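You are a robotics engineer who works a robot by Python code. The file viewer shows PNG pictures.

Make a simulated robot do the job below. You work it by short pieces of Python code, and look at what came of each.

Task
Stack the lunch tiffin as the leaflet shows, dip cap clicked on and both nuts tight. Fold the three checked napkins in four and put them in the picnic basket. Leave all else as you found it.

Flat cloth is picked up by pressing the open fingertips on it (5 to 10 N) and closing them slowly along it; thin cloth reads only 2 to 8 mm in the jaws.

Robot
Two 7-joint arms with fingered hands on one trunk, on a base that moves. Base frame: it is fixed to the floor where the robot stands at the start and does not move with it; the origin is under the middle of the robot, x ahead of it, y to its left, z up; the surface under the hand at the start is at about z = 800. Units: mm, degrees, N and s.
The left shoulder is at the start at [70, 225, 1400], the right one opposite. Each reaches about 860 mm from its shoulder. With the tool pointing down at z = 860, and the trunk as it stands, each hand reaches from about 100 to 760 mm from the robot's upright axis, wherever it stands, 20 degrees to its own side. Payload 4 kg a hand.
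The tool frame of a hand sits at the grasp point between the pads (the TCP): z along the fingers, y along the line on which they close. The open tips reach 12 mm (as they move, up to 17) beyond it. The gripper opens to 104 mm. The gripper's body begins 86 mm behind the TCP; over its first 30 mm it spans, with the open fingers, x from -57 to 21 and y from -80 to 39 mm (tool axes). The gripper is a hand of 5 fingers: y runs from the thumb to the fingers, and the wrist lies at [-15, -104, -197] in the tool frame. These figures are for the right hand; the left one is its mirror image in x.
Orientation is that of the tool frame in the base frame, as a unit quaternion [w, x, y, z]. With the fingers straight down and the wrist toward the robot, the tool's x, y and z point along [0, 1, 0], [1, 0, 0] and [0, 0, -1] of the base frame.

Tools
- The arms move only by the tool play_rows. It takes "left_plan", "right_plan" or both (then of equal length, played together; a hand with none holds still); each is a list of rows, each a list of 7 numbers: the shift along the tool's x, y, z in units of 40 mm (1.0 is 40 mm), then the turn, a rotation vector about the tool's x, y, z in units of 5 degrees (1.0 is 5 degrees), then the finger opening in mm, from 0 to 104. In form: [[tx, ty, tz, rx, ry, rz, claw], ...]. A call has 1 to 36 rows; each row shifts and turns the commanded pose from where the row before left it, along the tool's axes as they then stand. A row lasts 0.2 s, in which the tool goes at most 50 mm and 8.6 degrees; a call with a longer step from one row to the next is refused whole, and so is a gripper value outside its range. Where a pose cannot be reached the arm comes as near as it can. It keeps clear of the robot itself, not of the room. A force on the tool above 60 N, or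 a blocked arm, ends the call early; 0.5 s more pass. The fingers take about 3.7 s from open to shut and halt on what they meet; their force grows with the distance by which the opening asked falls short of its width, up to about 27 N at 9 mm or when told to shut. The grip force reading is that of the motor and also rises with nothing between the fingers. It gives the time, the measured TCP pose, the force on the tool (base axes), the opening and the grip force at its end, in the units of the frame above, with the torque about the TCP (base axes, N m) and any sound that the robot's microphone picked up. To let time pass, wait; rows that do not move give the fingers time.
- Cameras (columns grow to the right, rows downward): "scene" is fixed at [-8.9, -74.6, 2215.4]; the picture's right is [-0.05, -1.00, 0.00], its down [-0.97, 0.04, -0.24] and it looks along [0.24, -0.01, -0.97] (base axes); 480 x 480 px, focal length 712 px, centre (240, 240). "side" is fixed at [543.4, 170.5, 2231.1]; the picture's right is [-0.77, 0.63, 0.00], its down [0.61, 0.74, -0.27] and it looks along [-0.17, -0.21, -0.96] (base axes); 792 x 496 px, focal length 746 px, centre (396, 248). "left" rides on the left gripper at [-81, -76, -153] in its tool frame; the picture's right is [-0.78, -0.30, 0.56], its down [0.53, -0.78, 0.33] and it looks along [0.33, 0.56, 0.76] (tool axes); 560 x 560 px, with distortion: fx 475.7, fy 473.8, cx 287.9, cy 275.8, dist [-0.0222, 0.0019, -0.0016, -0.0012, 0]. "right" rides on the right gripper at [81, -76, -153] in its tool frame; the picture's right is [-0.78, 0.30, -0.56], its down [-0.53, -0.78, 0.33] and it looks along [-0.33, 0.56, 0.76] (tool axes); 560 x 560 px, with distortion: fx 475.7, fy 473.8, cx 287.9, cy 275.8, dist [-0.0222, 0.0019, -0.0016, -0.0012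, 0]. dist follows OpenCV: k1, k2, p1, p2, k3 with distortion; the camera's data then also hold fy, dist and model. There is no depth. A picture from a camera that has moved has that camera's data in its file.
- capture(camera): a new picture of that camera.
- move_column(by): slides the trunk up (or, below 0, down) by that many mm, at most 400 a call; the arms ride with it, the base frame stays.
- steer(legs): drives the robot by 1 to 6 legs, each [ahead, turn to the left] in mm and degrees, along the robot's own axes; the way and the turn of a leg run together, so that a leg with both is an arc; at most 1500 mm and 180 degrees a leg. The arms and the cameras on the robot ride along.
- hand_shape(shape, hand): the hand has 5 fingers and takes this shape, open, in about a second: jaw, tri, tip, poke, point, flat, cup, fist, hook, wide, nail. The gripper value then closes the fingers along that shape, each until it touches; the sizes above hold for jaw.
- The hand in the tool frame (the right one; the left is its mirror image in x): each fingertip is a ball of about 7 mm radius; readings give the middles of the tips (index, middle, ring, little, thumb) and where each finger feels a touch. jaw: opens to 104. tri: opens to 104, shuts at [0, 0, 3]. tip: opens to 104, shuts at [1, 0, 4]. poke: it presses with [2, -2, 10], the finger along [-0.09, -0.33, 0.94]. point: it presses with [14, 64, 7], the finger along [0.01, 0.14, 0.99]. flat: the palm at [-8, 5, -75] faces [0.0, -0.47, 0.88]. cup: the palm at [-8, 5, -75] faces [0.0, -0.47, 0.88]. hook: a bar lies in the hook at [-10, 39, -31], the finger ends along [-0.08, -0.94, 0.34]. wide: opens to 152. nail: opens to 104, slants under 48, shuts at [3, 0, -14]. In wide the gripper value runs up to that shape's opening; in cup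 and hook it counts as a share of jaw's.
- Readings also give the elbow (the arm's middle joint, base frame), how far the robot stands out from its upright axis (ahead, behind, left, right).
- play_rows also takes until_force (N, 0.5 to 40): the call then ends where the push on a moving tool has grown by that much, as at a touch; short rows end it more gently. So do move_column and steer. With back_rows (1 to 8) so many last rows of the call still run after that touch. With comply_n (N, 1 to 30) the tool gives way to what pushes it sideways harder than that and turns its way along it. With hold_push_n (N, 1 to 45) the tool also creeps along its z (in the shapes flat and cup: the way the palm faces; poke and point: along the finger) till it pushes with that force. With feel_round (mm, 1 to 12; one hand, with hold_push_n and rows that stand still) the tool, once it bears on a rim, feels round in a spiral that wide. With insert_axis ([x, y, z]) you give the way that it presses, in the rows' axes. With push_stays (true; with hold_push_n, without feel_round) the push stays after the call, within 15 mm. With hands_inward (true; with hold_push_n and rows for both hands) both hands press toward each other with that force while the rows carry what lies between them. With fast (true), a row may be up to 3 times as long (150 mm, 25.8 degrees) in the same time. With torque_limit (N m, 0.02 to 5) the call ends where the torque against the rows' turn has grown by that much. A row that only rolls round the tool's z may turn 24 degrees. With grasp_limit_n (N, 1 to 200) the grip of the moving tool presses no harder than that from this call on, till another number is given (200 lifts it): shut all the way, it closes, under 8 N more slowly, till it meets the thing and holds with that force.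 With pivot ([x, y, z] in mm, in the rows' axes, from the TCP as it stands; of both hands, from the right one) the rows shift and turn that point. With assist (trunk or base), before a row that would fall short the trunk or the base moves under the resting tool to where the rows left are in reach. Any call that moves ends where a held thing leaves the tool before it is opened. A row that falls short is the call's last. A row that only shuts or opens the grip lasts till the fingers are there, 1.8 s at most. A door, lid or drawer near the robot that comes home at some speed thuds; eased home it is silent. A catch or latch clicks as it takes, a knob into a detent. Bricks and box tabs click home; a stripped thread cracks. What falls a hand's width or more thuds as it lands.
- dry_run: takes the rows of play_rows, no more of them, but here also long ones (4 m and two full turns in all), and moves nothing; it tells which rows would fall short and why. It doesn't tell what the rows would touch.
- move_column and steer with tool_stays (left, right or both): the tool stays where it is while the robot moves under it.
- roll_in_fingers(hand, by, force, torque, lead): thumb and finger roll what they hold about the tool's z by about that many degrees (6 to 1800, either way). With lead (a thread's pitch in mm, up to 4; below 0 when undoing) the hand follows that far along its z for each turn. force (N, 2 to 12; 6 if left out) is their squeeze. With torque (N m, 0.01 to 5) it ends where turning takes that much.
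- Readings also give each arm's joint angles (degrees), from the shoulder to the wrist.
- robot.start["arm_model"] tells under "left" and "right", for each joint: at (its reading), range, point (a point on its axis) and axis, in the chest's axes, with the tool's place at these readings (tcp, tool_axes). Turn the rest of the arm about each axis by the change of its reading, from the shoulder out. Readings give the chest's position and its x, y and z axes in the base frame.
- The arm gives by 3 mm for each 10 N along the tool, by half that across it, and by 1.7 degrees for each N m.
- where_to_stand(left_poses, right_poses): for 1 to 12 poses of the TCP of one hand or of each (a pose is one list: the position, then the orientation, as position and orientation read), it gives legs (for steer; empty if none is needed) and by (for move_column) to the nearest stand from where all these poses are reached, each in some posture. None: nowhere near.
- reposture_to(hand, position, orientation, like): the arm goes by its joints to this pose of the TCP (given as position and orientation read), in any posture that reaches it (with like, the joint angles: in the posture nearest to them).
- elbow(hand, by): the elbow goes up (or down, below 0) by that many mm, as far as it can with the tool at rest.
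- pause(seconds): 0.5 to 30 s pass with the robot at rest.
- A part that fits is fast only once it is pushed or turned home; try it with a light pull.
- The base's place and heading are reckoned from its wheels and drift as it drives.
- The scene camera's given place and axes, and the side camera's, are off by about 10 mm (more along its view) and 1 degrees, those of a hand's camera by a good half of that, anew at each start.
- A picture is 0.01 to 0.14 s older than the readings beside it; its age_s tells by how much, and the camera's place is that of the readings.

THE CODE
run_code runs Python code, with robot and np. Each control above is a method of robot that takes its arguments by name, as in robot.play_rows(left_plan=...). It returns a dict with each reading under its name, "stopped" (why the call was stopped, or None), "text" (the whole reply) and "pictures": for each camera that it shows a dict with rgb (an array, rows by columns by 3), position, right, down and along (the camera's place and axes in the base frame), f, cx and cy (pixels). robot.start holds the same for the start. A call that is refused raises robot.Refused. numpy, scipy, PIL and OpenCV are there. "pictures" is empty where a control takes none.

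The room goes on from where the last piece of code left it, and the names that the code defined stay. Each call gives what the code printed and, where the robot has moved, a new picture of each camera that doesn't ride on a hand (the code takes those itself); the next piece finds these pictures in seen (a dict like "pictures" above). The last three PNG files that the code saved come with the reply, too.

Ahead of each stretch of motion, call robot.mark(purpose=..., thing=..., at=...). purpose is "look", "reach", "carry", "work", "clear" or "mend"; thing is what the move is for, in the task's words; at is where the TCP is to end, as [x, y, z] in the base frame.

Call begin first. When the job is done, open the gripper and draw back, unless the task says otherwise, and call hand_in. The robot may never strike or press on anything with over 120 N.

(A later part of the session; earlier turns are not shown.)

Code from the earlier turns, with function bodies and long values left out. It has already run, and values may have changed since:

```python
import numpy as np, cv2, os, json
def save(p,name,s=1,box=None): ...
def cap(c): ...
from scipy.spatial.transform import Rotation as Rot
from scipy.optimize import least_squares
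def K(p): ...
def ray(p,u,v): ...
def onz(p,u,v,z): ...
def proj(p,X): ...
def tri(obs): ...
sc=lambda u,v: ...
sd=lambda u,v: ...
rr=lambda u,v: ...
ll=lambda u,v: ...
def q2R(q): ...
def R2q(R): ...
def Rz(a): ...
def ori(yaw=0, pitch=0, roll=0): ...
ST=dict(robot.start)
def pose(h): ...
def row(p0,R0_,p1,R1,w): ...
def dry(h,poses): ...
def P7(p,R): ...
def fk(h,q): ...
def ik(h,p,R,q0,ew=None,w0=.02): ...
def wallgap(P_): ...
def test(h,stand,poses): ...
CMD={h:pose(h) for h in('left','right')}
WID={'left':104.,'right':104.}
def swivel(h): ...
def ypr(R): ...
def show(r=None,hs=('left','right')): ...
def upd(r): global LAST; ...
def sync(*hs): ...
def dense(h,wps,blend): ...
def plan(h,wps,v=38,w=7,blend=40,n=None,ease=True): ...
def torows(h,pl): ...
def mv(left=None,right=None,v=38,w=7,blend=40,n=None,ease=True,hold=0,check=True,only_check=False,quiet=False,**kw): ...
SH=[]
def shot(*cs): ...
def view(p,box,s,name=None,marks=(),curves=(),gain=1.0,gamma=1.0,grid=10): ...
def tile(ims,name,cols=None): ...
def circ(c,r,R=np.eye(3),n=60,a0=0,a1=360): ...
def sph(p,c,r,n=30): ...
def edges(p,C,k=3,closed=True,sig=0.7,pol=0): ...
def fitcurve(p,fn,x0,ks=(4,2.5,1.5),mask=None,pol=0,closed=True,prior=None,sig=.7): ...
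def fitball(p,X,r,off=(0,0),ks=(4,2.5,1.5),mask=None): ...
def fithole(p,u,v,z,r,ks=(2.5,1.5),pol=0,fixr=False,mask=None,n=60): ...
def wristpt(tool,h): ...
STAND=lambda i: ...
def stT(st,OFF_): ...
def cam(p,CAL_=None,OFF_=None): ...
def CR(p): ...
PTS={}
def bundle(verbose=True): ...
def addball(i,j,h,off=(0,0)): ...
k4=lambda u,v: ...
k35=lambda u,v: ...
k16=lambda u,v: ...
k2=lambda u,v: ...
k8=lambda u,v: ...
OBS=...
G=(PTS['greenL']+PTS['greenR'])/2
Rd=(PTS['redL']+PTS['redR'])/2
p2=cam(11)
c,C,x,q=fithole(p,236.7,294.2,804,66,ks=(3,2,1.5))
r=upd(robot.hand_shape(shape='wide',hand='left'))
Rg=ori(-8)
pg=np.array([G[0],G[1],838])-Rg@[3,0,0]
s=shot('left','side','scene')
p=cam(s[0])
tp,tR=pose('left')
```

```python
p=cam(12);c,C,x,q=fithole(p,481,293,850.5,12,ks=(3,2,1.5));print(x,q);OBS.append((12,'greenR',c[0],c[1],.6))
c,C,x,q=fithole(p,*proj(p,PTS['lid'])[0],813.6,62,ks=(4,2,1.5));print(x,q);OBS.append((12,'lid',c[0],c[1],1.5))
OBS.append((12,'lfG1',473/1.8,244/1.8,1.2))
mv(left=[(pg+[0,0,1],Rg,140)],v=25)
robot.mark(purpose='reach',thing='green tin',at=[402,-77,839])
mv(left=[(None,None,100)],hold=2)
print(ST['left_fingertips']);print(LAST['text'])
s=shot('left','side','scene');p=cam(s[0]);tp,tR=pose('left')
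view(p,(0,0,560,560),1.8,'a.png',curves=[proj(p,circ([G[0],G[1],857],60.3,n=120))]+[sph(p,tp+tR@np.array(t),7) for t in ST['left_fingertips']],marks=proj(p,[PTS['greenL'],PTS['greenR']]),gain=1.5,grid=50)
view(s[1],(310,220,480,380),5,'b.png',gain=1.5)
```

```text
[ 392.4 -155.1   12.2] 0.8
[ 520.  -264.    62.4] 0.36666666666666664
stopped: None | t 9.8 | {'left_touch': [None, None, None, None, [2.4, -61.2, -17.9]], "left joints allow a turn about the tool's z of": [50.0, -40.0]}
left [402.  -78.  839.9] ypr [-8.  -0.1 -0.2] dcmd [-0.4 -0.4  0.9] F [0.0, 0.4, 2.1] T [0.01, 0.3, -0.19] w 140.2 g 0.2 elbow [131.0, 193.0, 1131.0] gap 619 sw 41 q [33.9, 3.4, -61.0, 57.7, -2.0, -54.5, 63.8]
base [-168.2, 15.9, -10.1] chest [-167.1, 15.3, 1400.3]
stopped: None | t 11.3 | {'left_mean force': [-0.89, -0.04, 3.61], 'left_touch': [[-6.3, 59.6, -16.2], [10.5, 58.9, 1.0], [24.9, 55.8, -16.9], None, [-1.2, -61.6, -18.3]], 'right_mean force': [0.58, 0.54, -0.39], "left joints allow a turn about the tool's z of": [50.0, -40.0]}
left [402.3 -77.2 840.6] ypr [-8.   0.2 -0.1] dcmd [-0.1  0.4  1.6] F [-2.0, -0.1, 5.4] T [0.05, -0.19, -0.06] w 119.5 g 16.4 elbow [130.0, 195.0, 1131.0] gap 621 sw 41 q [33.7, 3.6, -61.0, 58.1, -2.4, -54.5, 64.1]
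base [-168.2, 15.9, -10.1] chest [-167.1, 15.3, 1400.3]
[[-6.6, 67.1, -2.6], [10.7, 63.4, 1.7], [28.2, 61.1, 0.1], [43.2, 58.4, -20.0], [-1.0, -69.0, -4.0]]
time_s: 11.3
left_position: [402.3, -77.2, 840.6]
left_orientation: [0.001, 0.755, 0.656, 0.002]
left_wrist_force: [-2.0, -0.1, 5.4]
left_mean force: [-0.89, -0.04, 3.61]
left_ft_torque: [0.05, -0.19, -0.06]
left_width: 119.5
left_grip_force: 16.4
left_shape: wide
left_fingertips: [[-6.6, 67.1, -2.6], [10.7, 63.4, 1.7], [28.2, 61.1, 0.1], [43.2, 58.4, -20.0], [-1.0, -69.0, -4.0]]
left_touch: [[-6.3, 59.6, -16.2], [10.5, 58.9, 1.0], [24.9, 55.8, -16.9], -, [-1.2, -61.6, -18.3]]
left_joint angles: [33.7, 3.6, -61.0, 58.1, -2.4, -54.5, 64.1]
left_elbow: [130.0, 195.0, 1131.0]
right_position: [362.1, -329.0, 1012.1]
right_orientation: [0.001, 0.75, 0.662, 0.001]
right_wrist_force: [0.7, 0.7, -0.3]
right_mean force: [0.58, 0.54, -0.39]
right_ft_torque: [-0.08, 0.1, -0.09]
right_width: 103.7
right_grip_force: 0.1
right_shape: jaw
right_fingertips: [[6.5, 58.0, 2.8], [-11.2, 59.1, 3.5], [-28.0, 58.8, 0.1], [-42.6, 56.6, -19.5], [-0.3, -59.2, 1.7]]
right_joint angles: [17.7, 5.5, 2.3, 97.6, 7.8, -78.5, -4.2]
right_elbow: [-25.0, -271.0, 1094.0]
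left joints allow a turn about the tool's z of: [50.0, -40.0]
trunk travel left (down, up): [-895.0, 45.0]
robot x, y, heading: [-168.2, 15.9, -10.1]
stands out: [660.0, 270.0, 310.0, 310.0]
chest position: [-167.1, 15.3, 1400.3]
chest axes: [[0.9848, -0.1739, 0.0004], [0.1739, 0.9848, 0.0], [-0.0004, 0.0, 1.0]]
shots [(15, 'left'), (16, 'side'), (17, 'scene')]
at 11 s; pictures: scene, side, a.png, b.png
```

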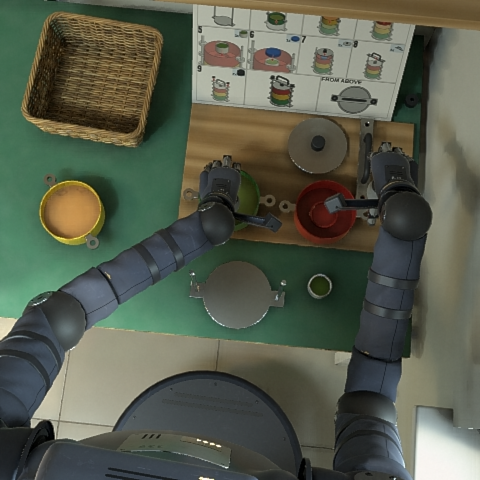

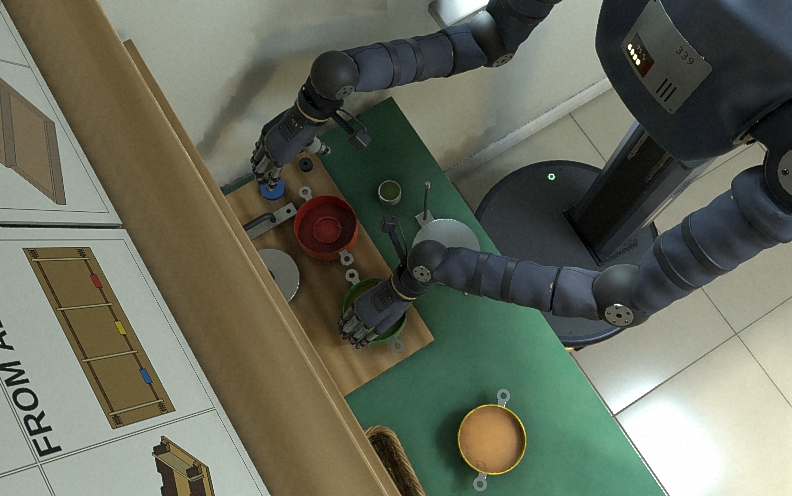

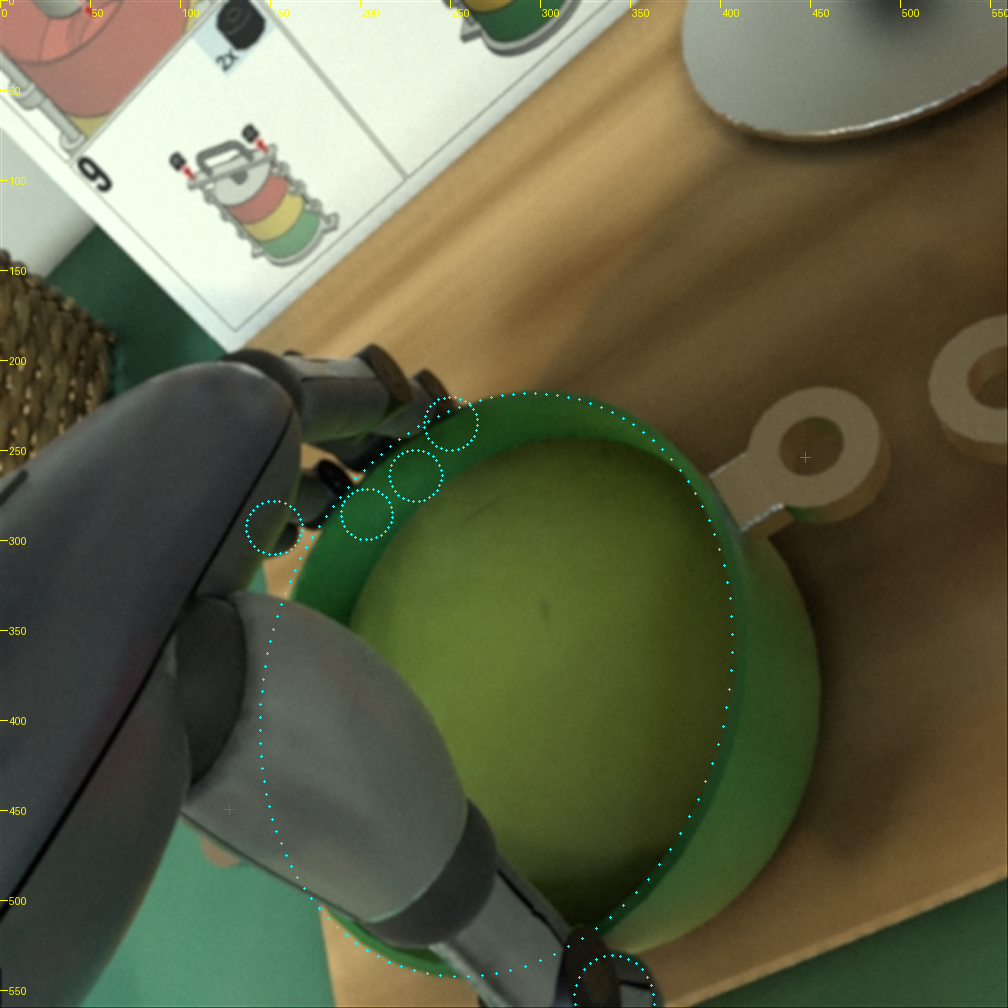

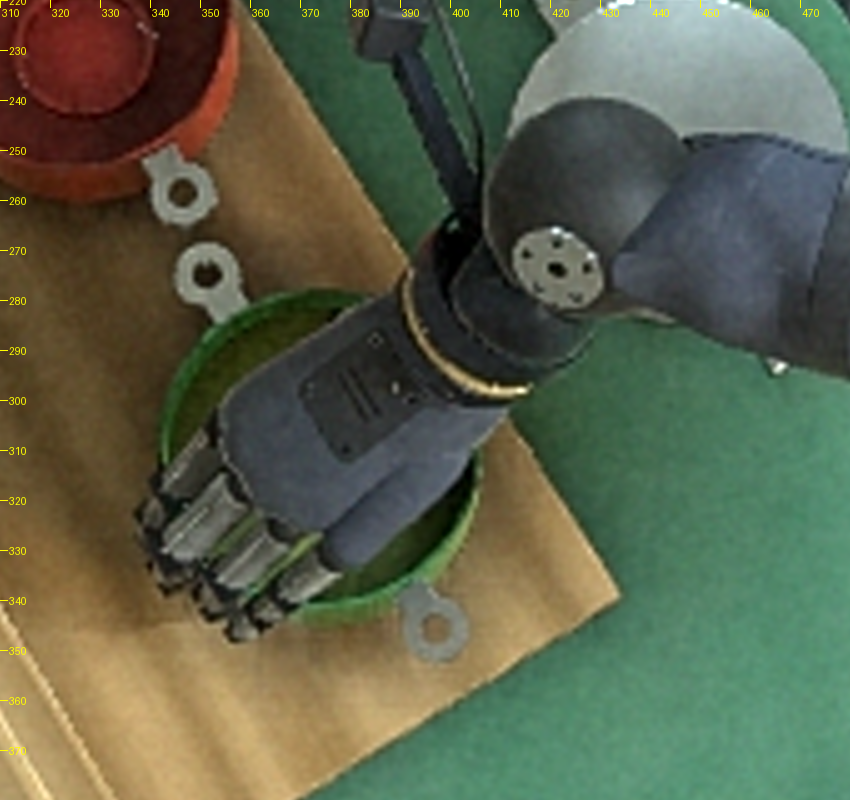

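```python
def tinfit(p,tool,x0,zr=7.,ks=(6,4,2,1.5),mask=None,side=None,R_=60.2,draw=None,extra=()):
    # x: ear-plane centre in tool frame (3), rotation (3 deg) about tool axes
    tp,tR=tool;side=side or(-1 if p['cam']=='left' else 1)
    def geo(x):
        M=Rot.from_rotvec(np.radians(x[3:6])).as_matrix();c=x[:3]
        W=lambda X:tp+(c+X@M.T)@tR.T
        return [W(circ([0,0,-zr],R_,n=120)),W(circ([80*side,0,0],12,n=40)),W(circ([80*side,0,0],5.7,n=24))],W
    x=np.array(x0,float)
    for k in ks:
        Es=[]
        for j,C in enumerate(geo(x)[0]):
            E,N,st=edges(p,proj(p,C),k);w=np.clip(st/np.percentile(st,70),0,1)
            if mask is not None: w=w*mask(E,j)
            Es.append((E,N,w*(1 if j==0 else 1.3)))
        f=lambda y:np.concatenate([np.sum((proj(p,C)-E)*N,1)*w for C,(E,N,w) in zip(geo(y)[0],Es)]+[(y-x0)*.05])
        x=least_squares(f,x,loss='cauchy',f_scale=.5).x
    Cs,W=geo(x)
    if draw: view(p,(0,100,560,560),2,draw,curves=[proj(p,C) for C in Cs]+list(extra),gain=1.5,grid=50)
    return x,W(np.array([[80.,0,0],[-80,0,0]]))
# silhouette mask: keep the rim only where the outer edge is against the background
def tmaskL(E,j): return np.ones(len(E)) if j else ((E[:,1]<290)&(E[:,0]>240)&(E[:,0]<395))*1.+((E[:,0]>=395)|((E[:,0]>340)&(E[:,1]>290)))*.3+((E[:,0]<185)&(E[:,1]>295)&(E[:,1]<330))*1.+((E[:,0]<235)&(E[:,0]>185)&(E[:,1]>510))*1.
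x,e=tinfit(cam(15),SH[15]['tool'],[1.5,0,-11,0,0,0],mask=tmaskL);print(x,e)
robot.mark(purpose='carry',thing='green tin',at=[213,-88,1005])
mv(left=[(CMD['left'][0]+[0,0,30],None,None)],v=14)
print(ST['left_fingertips'])
s=shot('left','side','scene')
x,e=tinfit(cam(s[0]),s[0]['tool'],x,mask=tmaskL,draw='a.png');print(x,e)
```

```text
[ 0.4 -1.1 -9.8 -0.2 -0.7 -1.7] [[ 410.1    2.9  849.6]
 [ 392.4 -156.2  851.3]]
stopped: None | t 12.7 | {'left_touch': [[-6.4, 60.0, -14.4], [10.2, 58.4, 1.5], [25.2, 55.8, 0.2], None, [0.0, -62.2, -15.0]], "left joints allow a turn about the tool's z of": [90.0, -40.0]}
left [402.5 -77.1 868.7] ypr [-8.  -0.  -0.2] dcmd [ 0.1  0.5 -0.3] F [-0.1, -0.8, -1.5] T [0.18, 0.2, -0.2] w 116.7 g 27.0 elbow [137.0, 207.0, 1134.0] gap 633 sw 42 q [34.6, 5.9, -61.3, 65.0, 0.0, -59.9, 62.9]
base [-168.2, 15.9, -10.1] chest [-166.0, 15.1, 1400.2]
[[-6.7, 65.0, -1.4], [10.7, 63.4, 1.7], [27.6, 60.2, -0.1], [43.2, 58.4, -20.0], [0.4, -69.3, -2.9]]
shots [(18, 'left'), (19, 'side'), (20, 'scene')]
[ 0.4 -0.5 -7.4  0.4  0.7 -1. ] [[ 411.9    2.7  877.3]
 [ 392.3 -156.   874.9]]
at 13 s; pictures: scene, side, a.png
```

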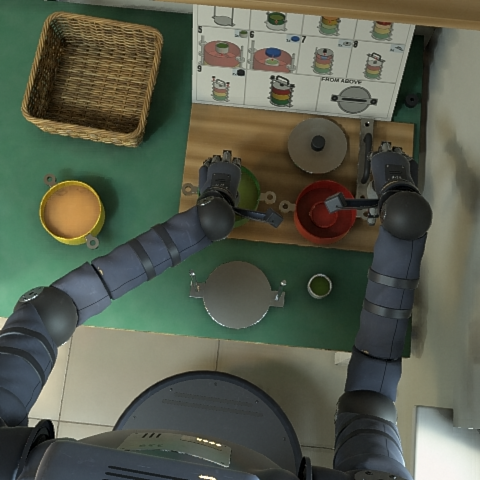

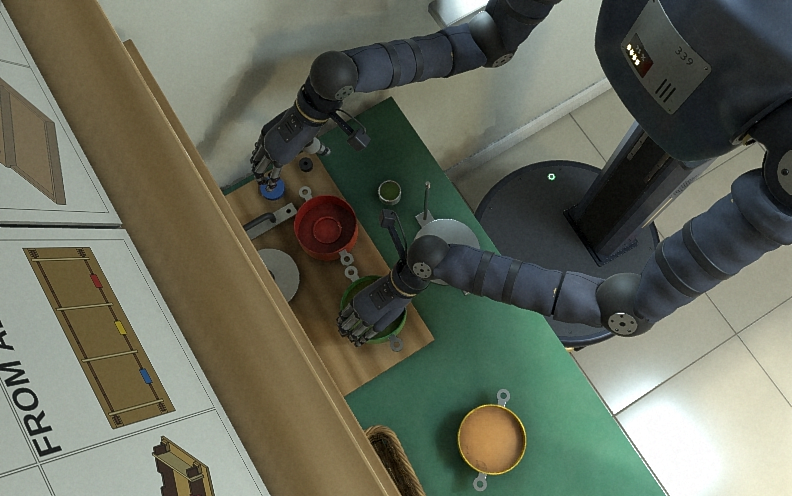

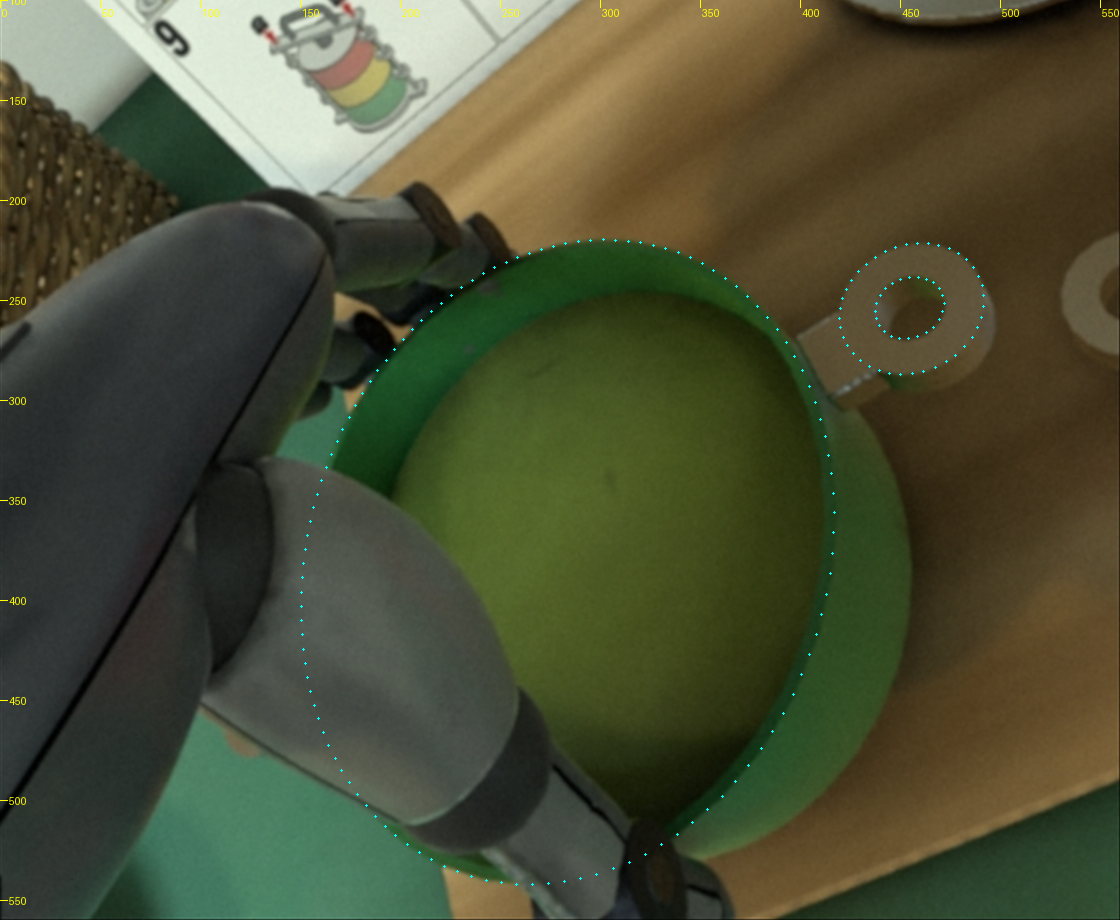

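```python
def inhand(x):
    return np.array(x[:3]),Rot.from_rotvec(np.radians(x[3:6])).as_matrix()
def toolfor(x,c,yaw):
    t,M=inhand(x);R=ori(yaw)@M.T;return np.array(c)-R@t,R
XG=x.copy();TC=np.array([213,-86.]);TY=-8.7
p1,R1=toolfor(XG,[TC[0]+15,TC[1]-2,1022],TY)
mv(left=[([380,-80,990],None,None),(p1+[50,0,0],R1,None),(p1,R1,None)],v=30,blend=50)
s=shot('left','side','scene');p=cam(s[0])
x,e=tinfit(p,s[0]['tool'],XG,ks=(4,2,1.5),mask=tmaskL,draw='a.png',extra=[proj(p,[[201,-165,z] for z in range(805,1001,5)])]);print(x,e)
view(s[1],(380,150,520,330),6,'b.png',gain=1.5);view(s[2],(160,220,320,340),6,'c.png',gain=1.5)
```

```text
stopped: None | t 15.4 | {'left_touch': [[-7.3, 59.4, -13.7], [9.9, 58.9, 1.8], [25.2, 56.2, -1.1], None, [0.3, -62.2, -15.0]], "left joints allow a turn about the tool's z of": [260.0, -30.0]}
left [ 228.6  -88.8 1015. ] ypr [-9.7  0.2  0.8] dcmd [ 0.2 -0.2  0.4] F [2.2, -0.5, -2.7] T [0.1, 0.32, -0.05] w 116.1 g 26.9 elbow [104.0, 240.0, 1113.0] gap 662 sw 34 q [27.5, 10.8, -67.8, 113.6, -5.0, -99.5, 68.0]
base [-168.2, 15.9, -10.1] chest [-166.0, 15.1, 1400.6]
shots [(21, 'left'), (22, 'side'), (23, 'scene')]
[ 0.7 -0.7 -7.   0.5  0.9 -1.2] [[ 239.9   -8.8 1022.2]
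 [ 216.2 -167.  1021.8]]
at 15 s; pictures: scene, side, a.png, b.png, c.png
```

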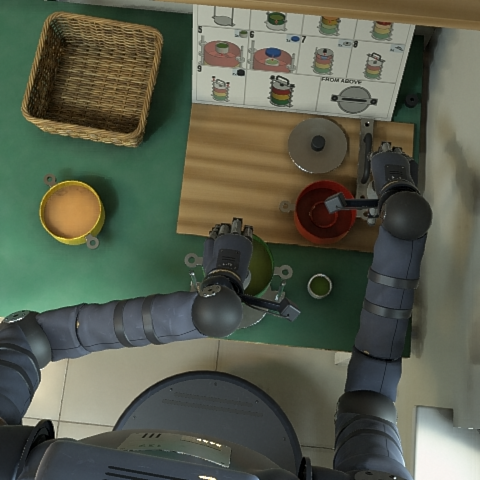

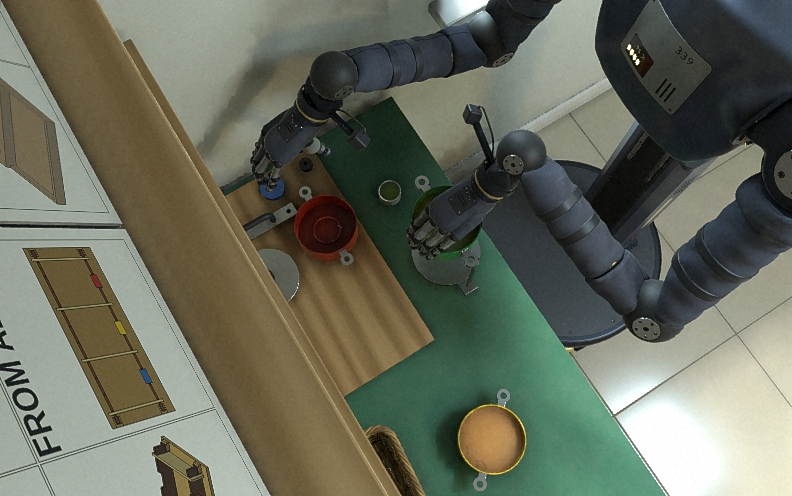

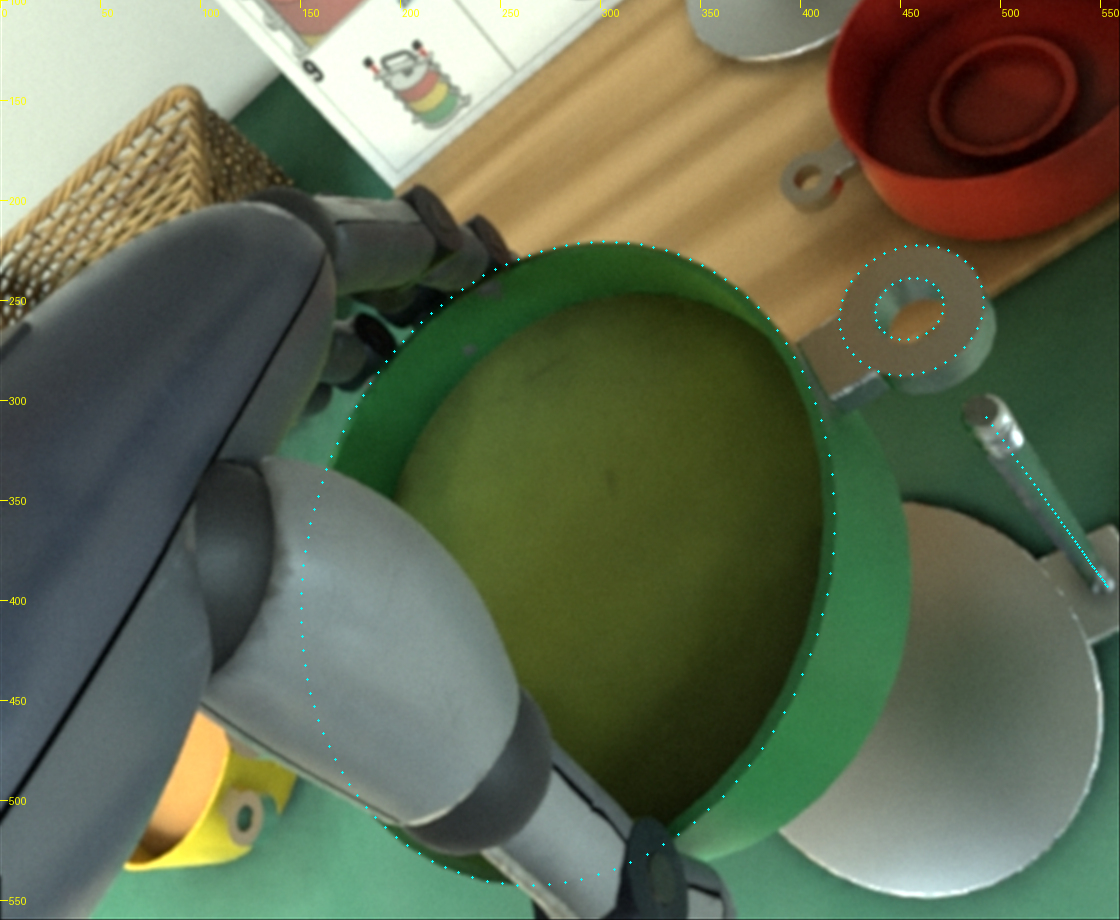

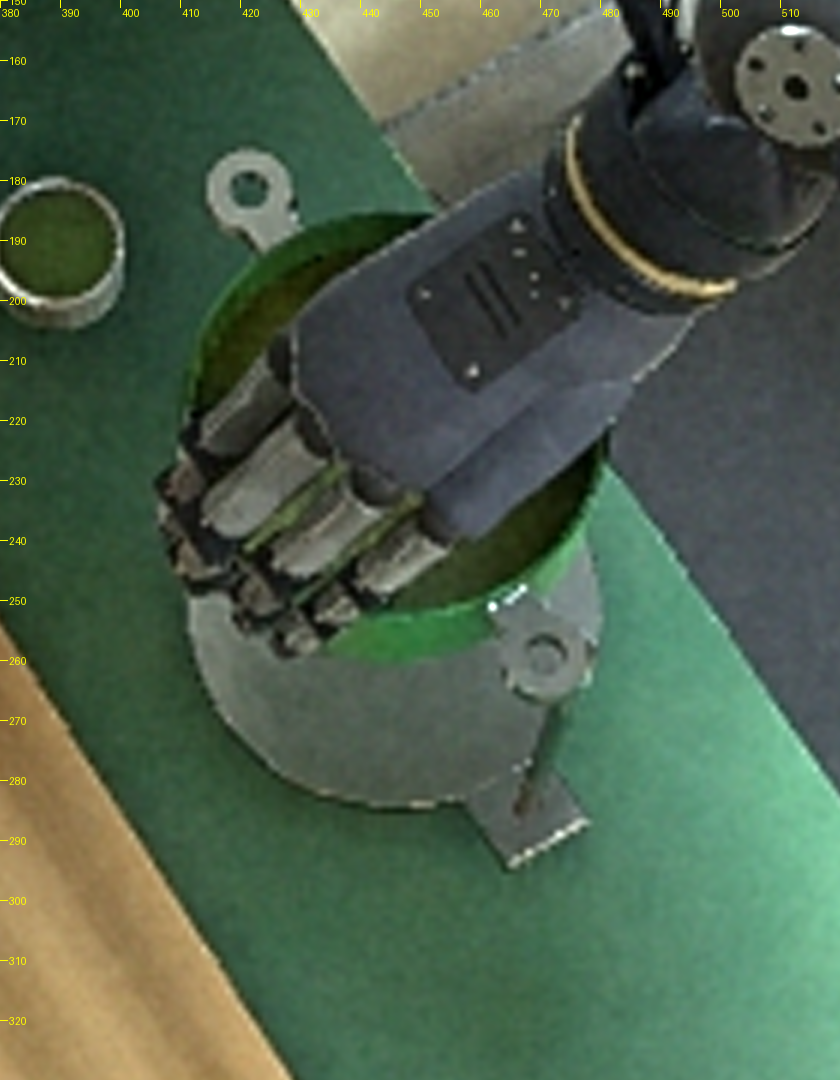

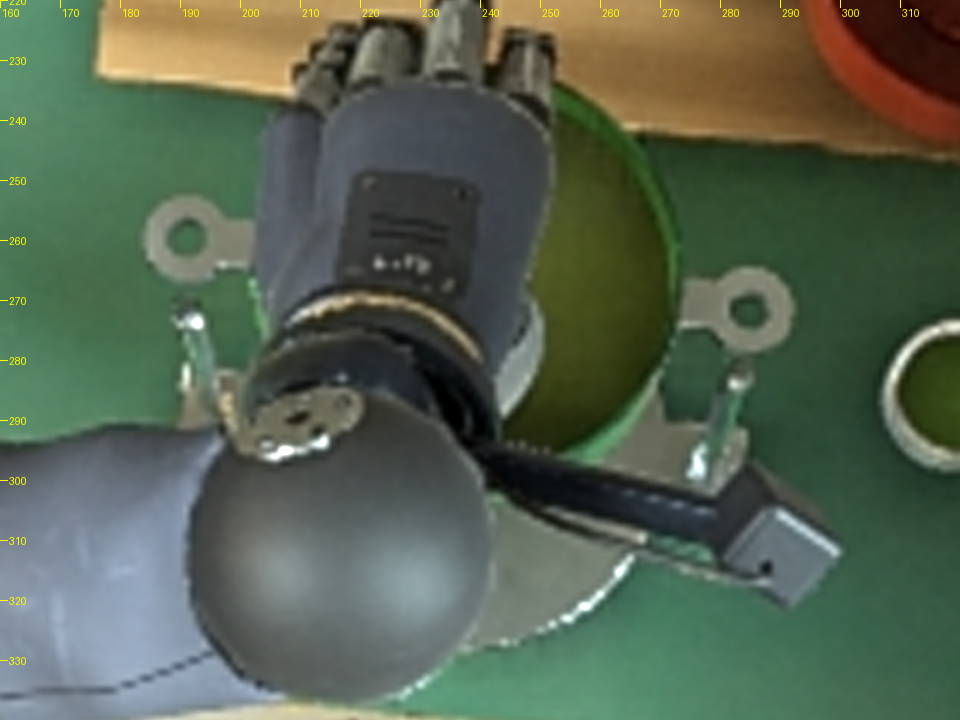

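```python
ims=[]
def addc(i,n,u,v,z,r_,sg=None,ks=(2.5,1.5,1.2),**kw):
    c,C,x,q=fithole(cam(i),u,v,z,r_,ks=ks,**kw);print(n,i,c.round(1),x,round(q,2))
    OBS.append((i,n,c[0],c[1],sg or(.3 if SH[i]['cam'] in('scene','side') else .7)))
    R_=int(np.abs(C-c).max()*1.4+3);ims.append(view(SH[i],(int(c[0])-R_,int(c[1])-R_,int(c[0])+R_,int(c[1])+R_),110/R_,curves=[C[::2]],gain=1.5,grid=0));return x
addc(23,'e1L',191.2,259.5,1022,12.2);addc(23,'e1R',285,271.4,1022,12.2)
addc(22,'e1L',470.8,259.2,1022,12.2);addc(22,'e1R',421.4,181.5,1022,12.2)
u,v=proj(cam(21),e[1])[0];OBS.append((21,'e1R',u,v,.7))
addc(21,'redL',404,189,850,12,ks=(3,2,1.5))
for i in(21,8,22):
    u,v=proj(cam(i),[213,-85.4,804])[0];addc(i,'plate',u,v,804,68.2,ks=(4,2,1.5))
OBS=[o for o in OBS if not(isinstance(o[1],str) and o[1]=='rodR')]
addc(21,'rodR',489,305,1002,2.6,ks=(2,1.5))
OBS+=[(21,'yelN',122,508.5,1.2),(21,'lfG1',257,135.5,1.2),(8,'rodR',283.6,281.2,.4),(9,'rodR',427.6,182.4,.5)]
for i,j in((13,12),(14,12),(16,15),(17,15),(22,21),(23,21)): addball(i,j,'left')
tile(ims,'a.png',5)
bundle()
tile([view(SH[8],(183,262,203,298),22,gain=1.3,grid=5),view(SH[8],(270,272,290,308),22,gain=1.3,grid=5),view(SH[9],(417,175,437,211),22,gain=1.3,grid=5)],'b.png')
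view(SH[21],(470,285,560,405),8,'c.png',gain=1.5)
```

```text
e1L 23 [191.4 259.8] [240.4  -9.   12.5] 0.82
e1R 23 [285.  271.5] [ 214.9 -166.8   12.2] 0.87
e1L 22 [470.7 259. ] [240.7  -8.6  11.9] 0.7
e1R 22 [421.4 181.6] [ 214.9 -166.5   12.1] 0.85
redL 21 [403.9 188.4] [ 381.6 -186.2   12.2] 0.73
plate 21 [446.  442.7] [215.4 -84.5  68.6] 0.48
plate 8 [236.7 294.3] [213.2 -85.3  68.4] 0.75
plate 22 [445.9 250.2] [212.  -85.6  69.5] 0.4
rodR 21 [489.8 305.5] [ 202.  -164.9    2.9] 0.43
scene [-1.12, 0.09, 11.82, 0.46, -0.29, 0.63]
side [1.2, 1.95, 10.35, -0.64, 0.24, -0.35]
left [-0.34, -2.65, -5.73, -0.01, -0.42, 0.22]
right [-1.23, -0.6, -1.81, 0.31, -0.12, 0.62]
{0: array([-0.2,  0.7, -0. ])} cost 21.04303385297136 255
cap [ 397.3 -408.   816.8] +- [1.1 1.1 2.5]
e1L [ 240.8   -9.1 1022.5] +- [0.5 0.5 1.7]
e1R [ 215.1 -166.7 1023.3] +- [0.5 0.4 1.2]
greenL [413.2   4.2 852. ] +- [0.8 0.7 1.7]
greenR [ 391.5 -154.7  851.8] +- [0.9 0.6 2. ]
hfar [ 561.7 -370.1  811.6] +- [1.9 1.2 3. ]
hnear [ 402.4 -347.9  814.6] +- [1.  0.9 2.2]
lfBL [624.5 -16.8 816.2] +- [3.3 1.4 4. ]
lfG1 [ 616.5 -113.8  810.8] +- [2.5 0.9 2.9]
lfG2 [ 599.  -265.2  806.7] +- [2.2 1.1 2.7]
lfN1 [ 610.8 -301.3  841.1] +- [2.9 1.2 3.5]
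lfN2 [ 599.1 -381.8  840.8] +- [2.9 1.6 3.6]
lid [ 518.  -262.9  814.8] +- [1.4 0.8 2.1]
nut1h [ 314.8 -404.2  822. ] +- [1.2 1.7 4.9]
plate [212.8 -85.7 809.6] +- [0.8 0.7 2.3]
redL [ 379.  -186.5  851.4] +- [0.9 0.7 1.7]
redR [ 357.7 -344.6  852.2] +- [0.9 0.8 2.1]
rodR [ 201.9 -164.7 1001.2] +- [0.6 0.5 1.7]
yelF [453.7 282.2 843.3] +- [1.1 1.1 3.7]
yelN [320.  194.3 845. ] +- [0.9 0.9 2.2]
at 15 s; pictures: a.png, b.png, c.png
```

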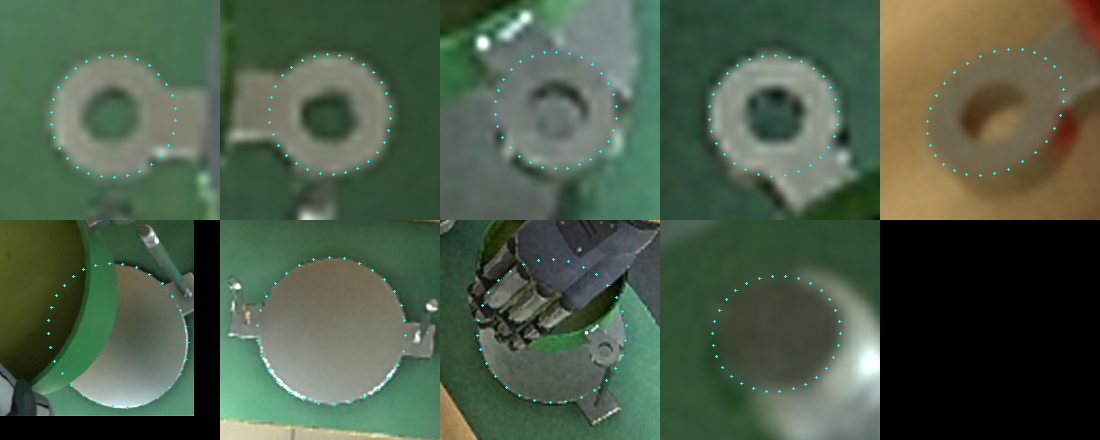

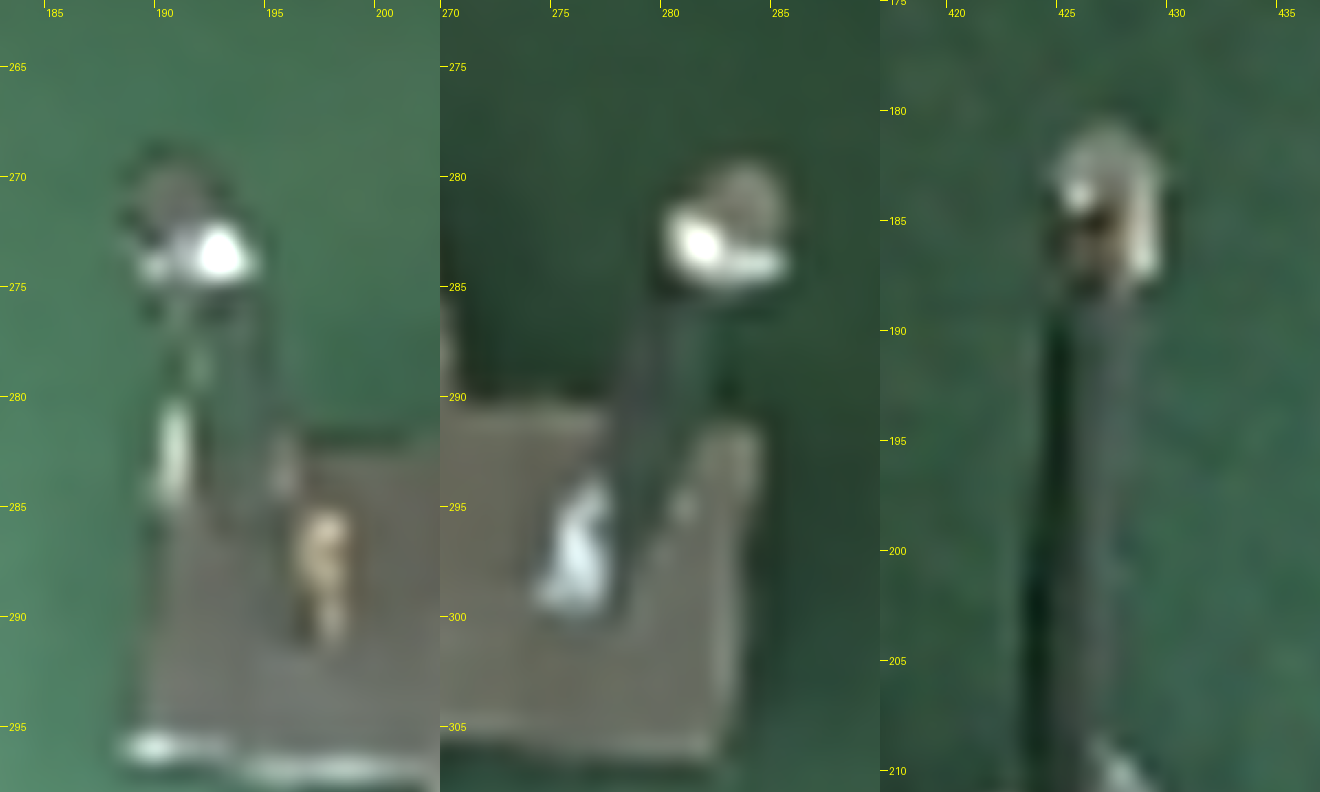

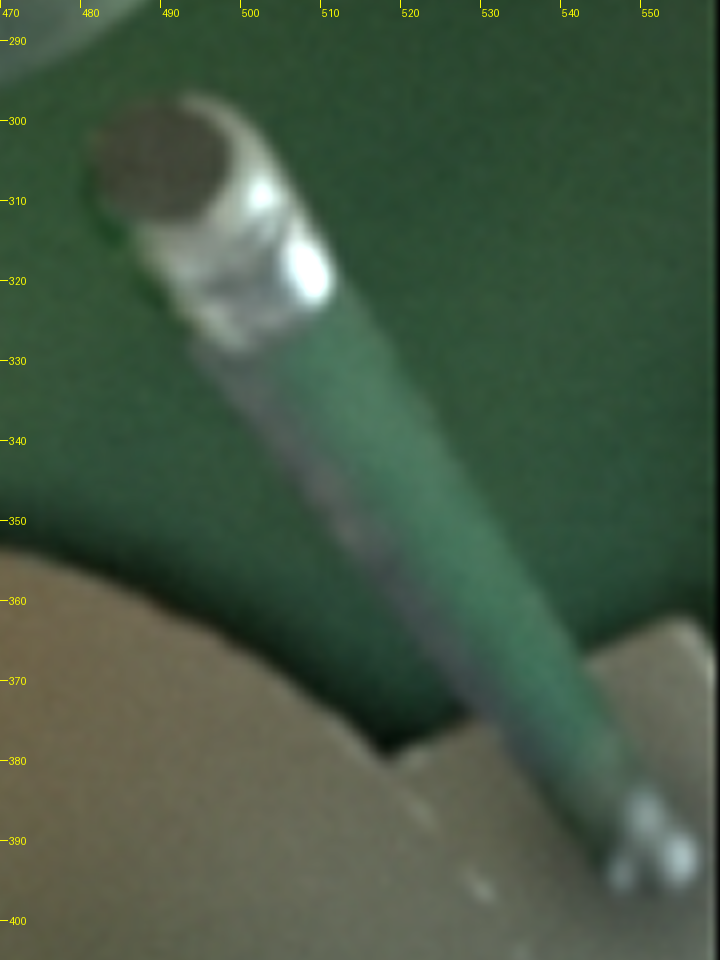

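```python
RR=PTS['rodR'].copy();RL=onz(cam(8),190.9,271.3,RR[2]);print(RL,RR,np.linalg.norm(RL-RR),(RL+RR)/2)
def align(h,eL,eR,RL,RR,z,level=True):
    # new tool pose that brings ear points eL,eR over the rods with their middle at height z
    tp,tR=pose(h);m=(eL+eR)/2;d=eL-eR;D=RL-RR
    a=np.degrees(np.arctan2(D[1],D[0])-np.arctan2(d[1],d[0]));A=Rz(a);t=np.array([*((RL+RR)/2)[:2],z])
    print('turn',round(a,2),'shift',t-m);return t+A@(tp-m),A@tR
sync('left')
p1,R1=align('left',PTS['e1L'],PTS['e1R'],RL,RR,1012)
mv(left=[(p1+[0,0,6],R1,None),(p1,R1,None)],v=12,blend=6)
s=shot('left','side','scene')
x,e=tinfit(cam(s[0]),s[0]['tool'],x,ks=(3,2,1.5),mask=tmaskL);print(x,e)
def earcheck(i,z=1012):
    o=[]
    for Rr in(RL,RR):
        u,v=proj(cam(i),[Rr[0],Rr[1],z])[0];c,C,x,q=fithole(cam(i),u,v,z,12.1,ks=(2,1.5,1.2),fixr=True);print(SH[i]['cam'],'ear-rod',x[:2]-Rr[:2],round(q,2))
        o.append(view(SH[i],(int(u)-12,int(v)-12,int(u)+12,int(v)+12),12,curves=[C[::3]],marks=proj(cam(i),Rr),gain=1.4,grid=0))
    return o
tile(earcheck(s[1]['id'])+earcheck(s[2]['id']),'b.png')
view(s[0],(400,190,540,330),6,'a.png',gain=1.5,marks=proj(cam(s[0]),[RR]))
```

```text
[ 225.    -6.7 1001.2] [ 201.9 -164.7 1001.2] 159.71638270012969 [ 213.5  -85.7 1001.2]
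turn 0.94 shift [-14.5   2.2 -10.9]
stopped: None | t 16.7 | {'left_touch': [[-6.3, 59.8, -13.8], [10.4, 59.1, 2.0], [24.9, 56.4, -1.7], None, [0.1, -61.9, -15.2]], "left joints allow a turn about the tool's z of": [260.0, -30.0]}
left [ 213.8  -86.5 1004. ] ypr [-8.8  0.1  0.7] dcmd [-0.4  0.1 -0.1] F [0.7, 0.3, -2.8] T [-0.02, 0.18, -0.1] w 116.1 g 26.9 elbow [94.0, 243.0, 1108.0] gap 664 sw 33 q [25.4, 11.0, -69.3, 114.0, -7.4, -99.7, 69.7]
base [-168.2, 15.9, -10.1] chest [-166.1, 15.1, 1400.6]
shots [(24, 'left'), (25, 'side'), (26, 'scene')]
[ 0.8 -0.8 -7.1  0.8 -0.1 -1.1] [[ 223.8   -6.2 1009.9]
 [ 202.5 -164.7 1012.3]]
side ear-rod [0.2 0.6] 0.92
side ear-rod [-0.7 -0.4] 0.85
scene ear-rod [-0.5  0.1] 0.78
scene ear-rod [-0.1  0.2] 0.83
at 17 s; pictures: scene, side, b.png, a.png
```

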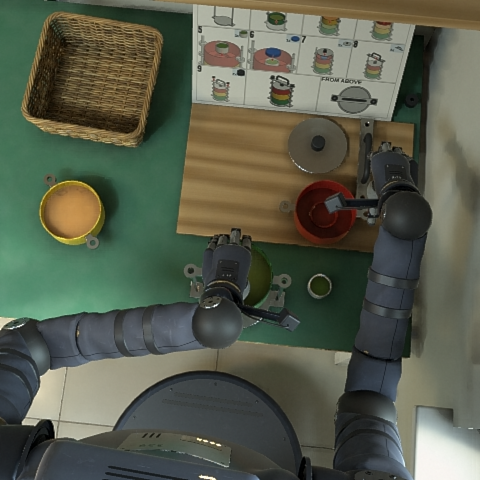

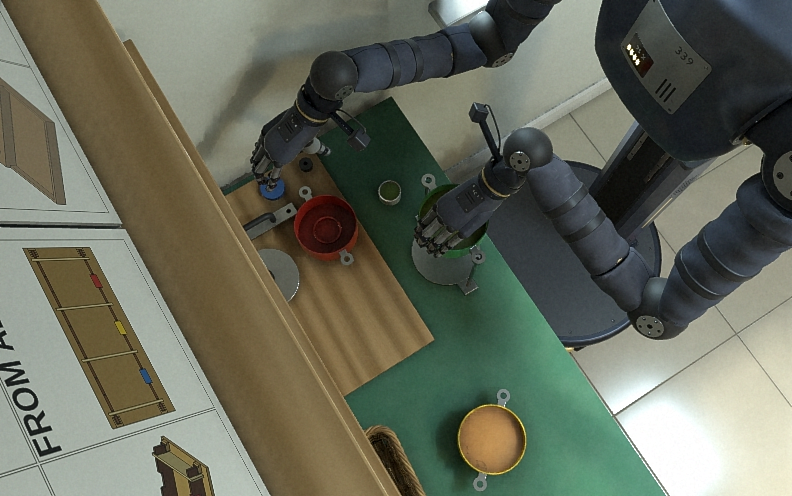

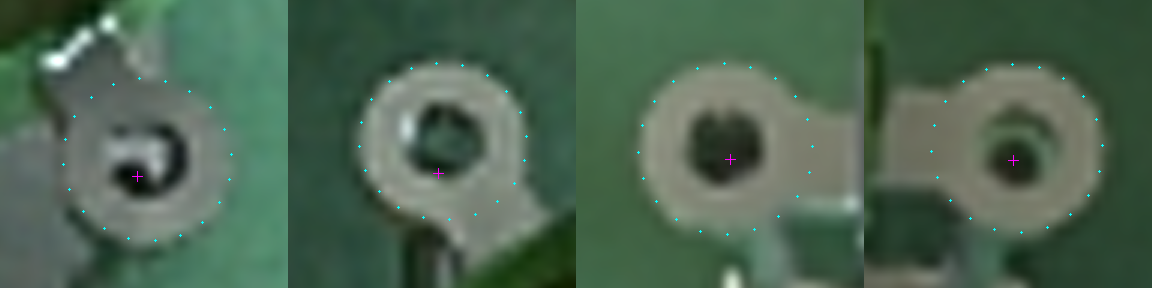

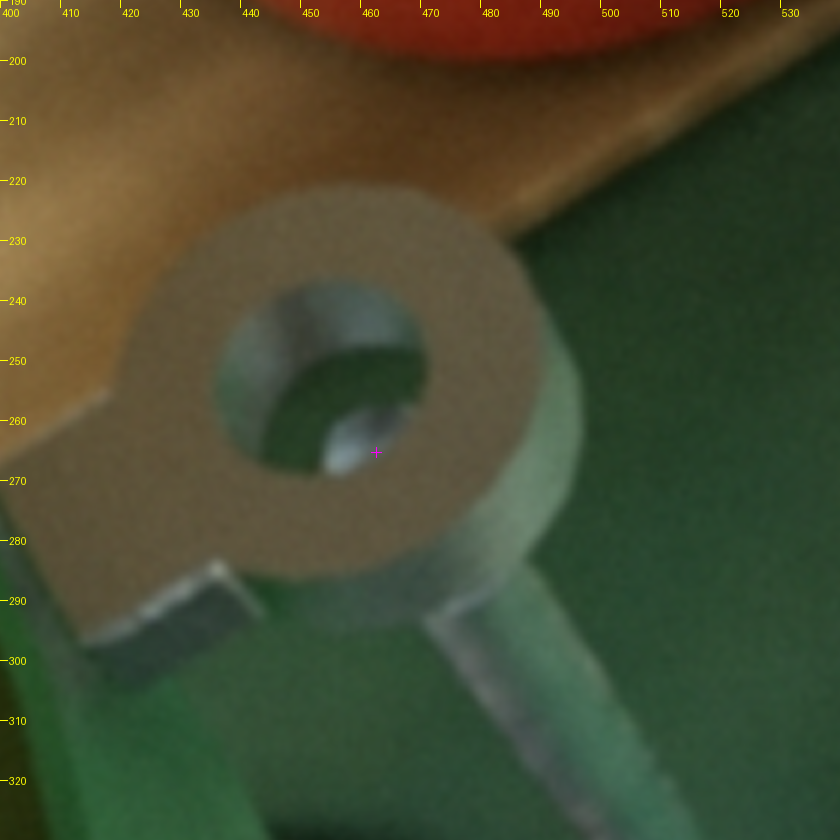

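```python
robot.mark(purpose='carry',thing='green tin',at=[214,-86,845])
p0=CMD['left'][0].copy()
r=mv(left=[(p0-[0,0,22],None,None)],v=5,ease=False,until_force=6)
s=shot('left','scene');view(s[0],(380,170,560,350),4,'a.png',gain=1.5)
x,e=tinfit(cam(s[0]),s[0]['tool'],x,ks=(3,2,1.5),mask=tmaskL);print(x,e)
if not r['stopped'] and abs(x[2]+7.1)<1.5 and np.abs(x[3:5]).max()<2.5:
    mv(left=[([p0[0],p0[1],858],None,None)],v=22)
    r=mv(left=[([p0[0],p0[1],836],None,None)],v=3,ease=False,until_force=6)
    s=shot('left','scene','side');x,e=tinfit(cam(s[0]),s[0]['tool'],x,ks=(3,2,1.5),mask=tmaskL,draw='b.png');print(x,e)
```

```text
stopped: None | t 18.1 | {'left_touch': [[-6.2, 59.7, -13.8], [9.7, 58.9, 2.0], [24.4, 56.3, -1.6], None, [-0.7, -62.3, -15.1]], "left joints allow a turn about the tool's z of": [260.0, -40.0]}
left [214.9 -86.7 981.6] ypr [-8.8  0.2  0.8] dcmd [ 0.7 -0.1 -0.5] F [-0.2, 0.3, -1.8] T [-0.14, 0.06, -0.02] w 116.1 g 26.9 elbow [87.0, 247.0, 1105.0] gap 667 sw 33 q [24.0, 11.6, -70.0, 111.2, -8.6, -95.9, 70.7]
base [-168.2, 15.9, -10.1] chest [-166.1, 15.1, 1400.6]
shots [(27, 'left'), (28, 'scene')]
[ 0.8 -0.8 -7.2  0.8 -0.2 -1.1] [[ 224.9   -6.4  987.4]
 [ 203.5 -165.   990.2]]
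stopped: None | t 20.1 | {'left_touch': [[-6.0, 59.9, -13.9], [10.0, 58.7, 1.5], [25.0, 56.4, -2.5], None, [0.4, -61.8, -15.2]], "left joints allow a turn about the tool's z of": [80.0, -40.0]}
left [214.9 -85.7 856.9] ypr [-8.8  0.2  0.8] dcmd [ 0.7  0.9 -1.1] F [-0.2, 0.8, -0.5] T [-0.05, 0.13, -0.2] w 116.1 g 26.9 elbow [63.0, 252.0, 1095.0] gap 668 sw 33 q [19.6, 11.6, -74.5, 91.4, -14.3, -76.0, 79.4]
base [-168.2, 15.9, -10.1] chest [-166.0, 15.1, 1400.7]
stopped: stopped in row 8 (left hand): the force on the tool changed by as much as was asked; the commanded pose now lies on the row's line, as far along as the tool got | t 22.2 | {'left_touch': [[-5.8, 60.2, -13.8], [10.7, 58.7, 2.1], [24.4, 56.4, -1.2], None, [-0.2, -61.8, -15.1]], "left joints allow a turn about the tool's z of": [90.0, -40.0], 'stopped in row 8 (left hand)': "the force on the tool changed by as much as was asked; the commanded pose now lies on the row's line, as far along as the tool got"}
left [214.6 -86.  843.5] ypr [-8.8  0.5  0.7] dcmd [0. 0. 0.] F [0.5, 1.4, 0.8] T [-0.23, 0.17, -0.28] w 116.1 g 26.7 elbow [59.0, 249.0, 1093.0] gap 665 sw 33 q [19.0, 11.0, -74.6, 88.6, -15.7, -73.9, 80.3]
base [-168.2, 15.9, -10.1] chest [-166.5, 15.2, 1400.6]
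shots [(29, 'left'), (30, 'scene'), (31, 'side')]
[ 1.  -0.9 -7.7  0.7  0.3 -1. ] [[ 224.6   -5.6  850.7]
 [ 203.  -164.1  851.7]]
at 22 s; pictures: scene, side, a.png, b.png
```

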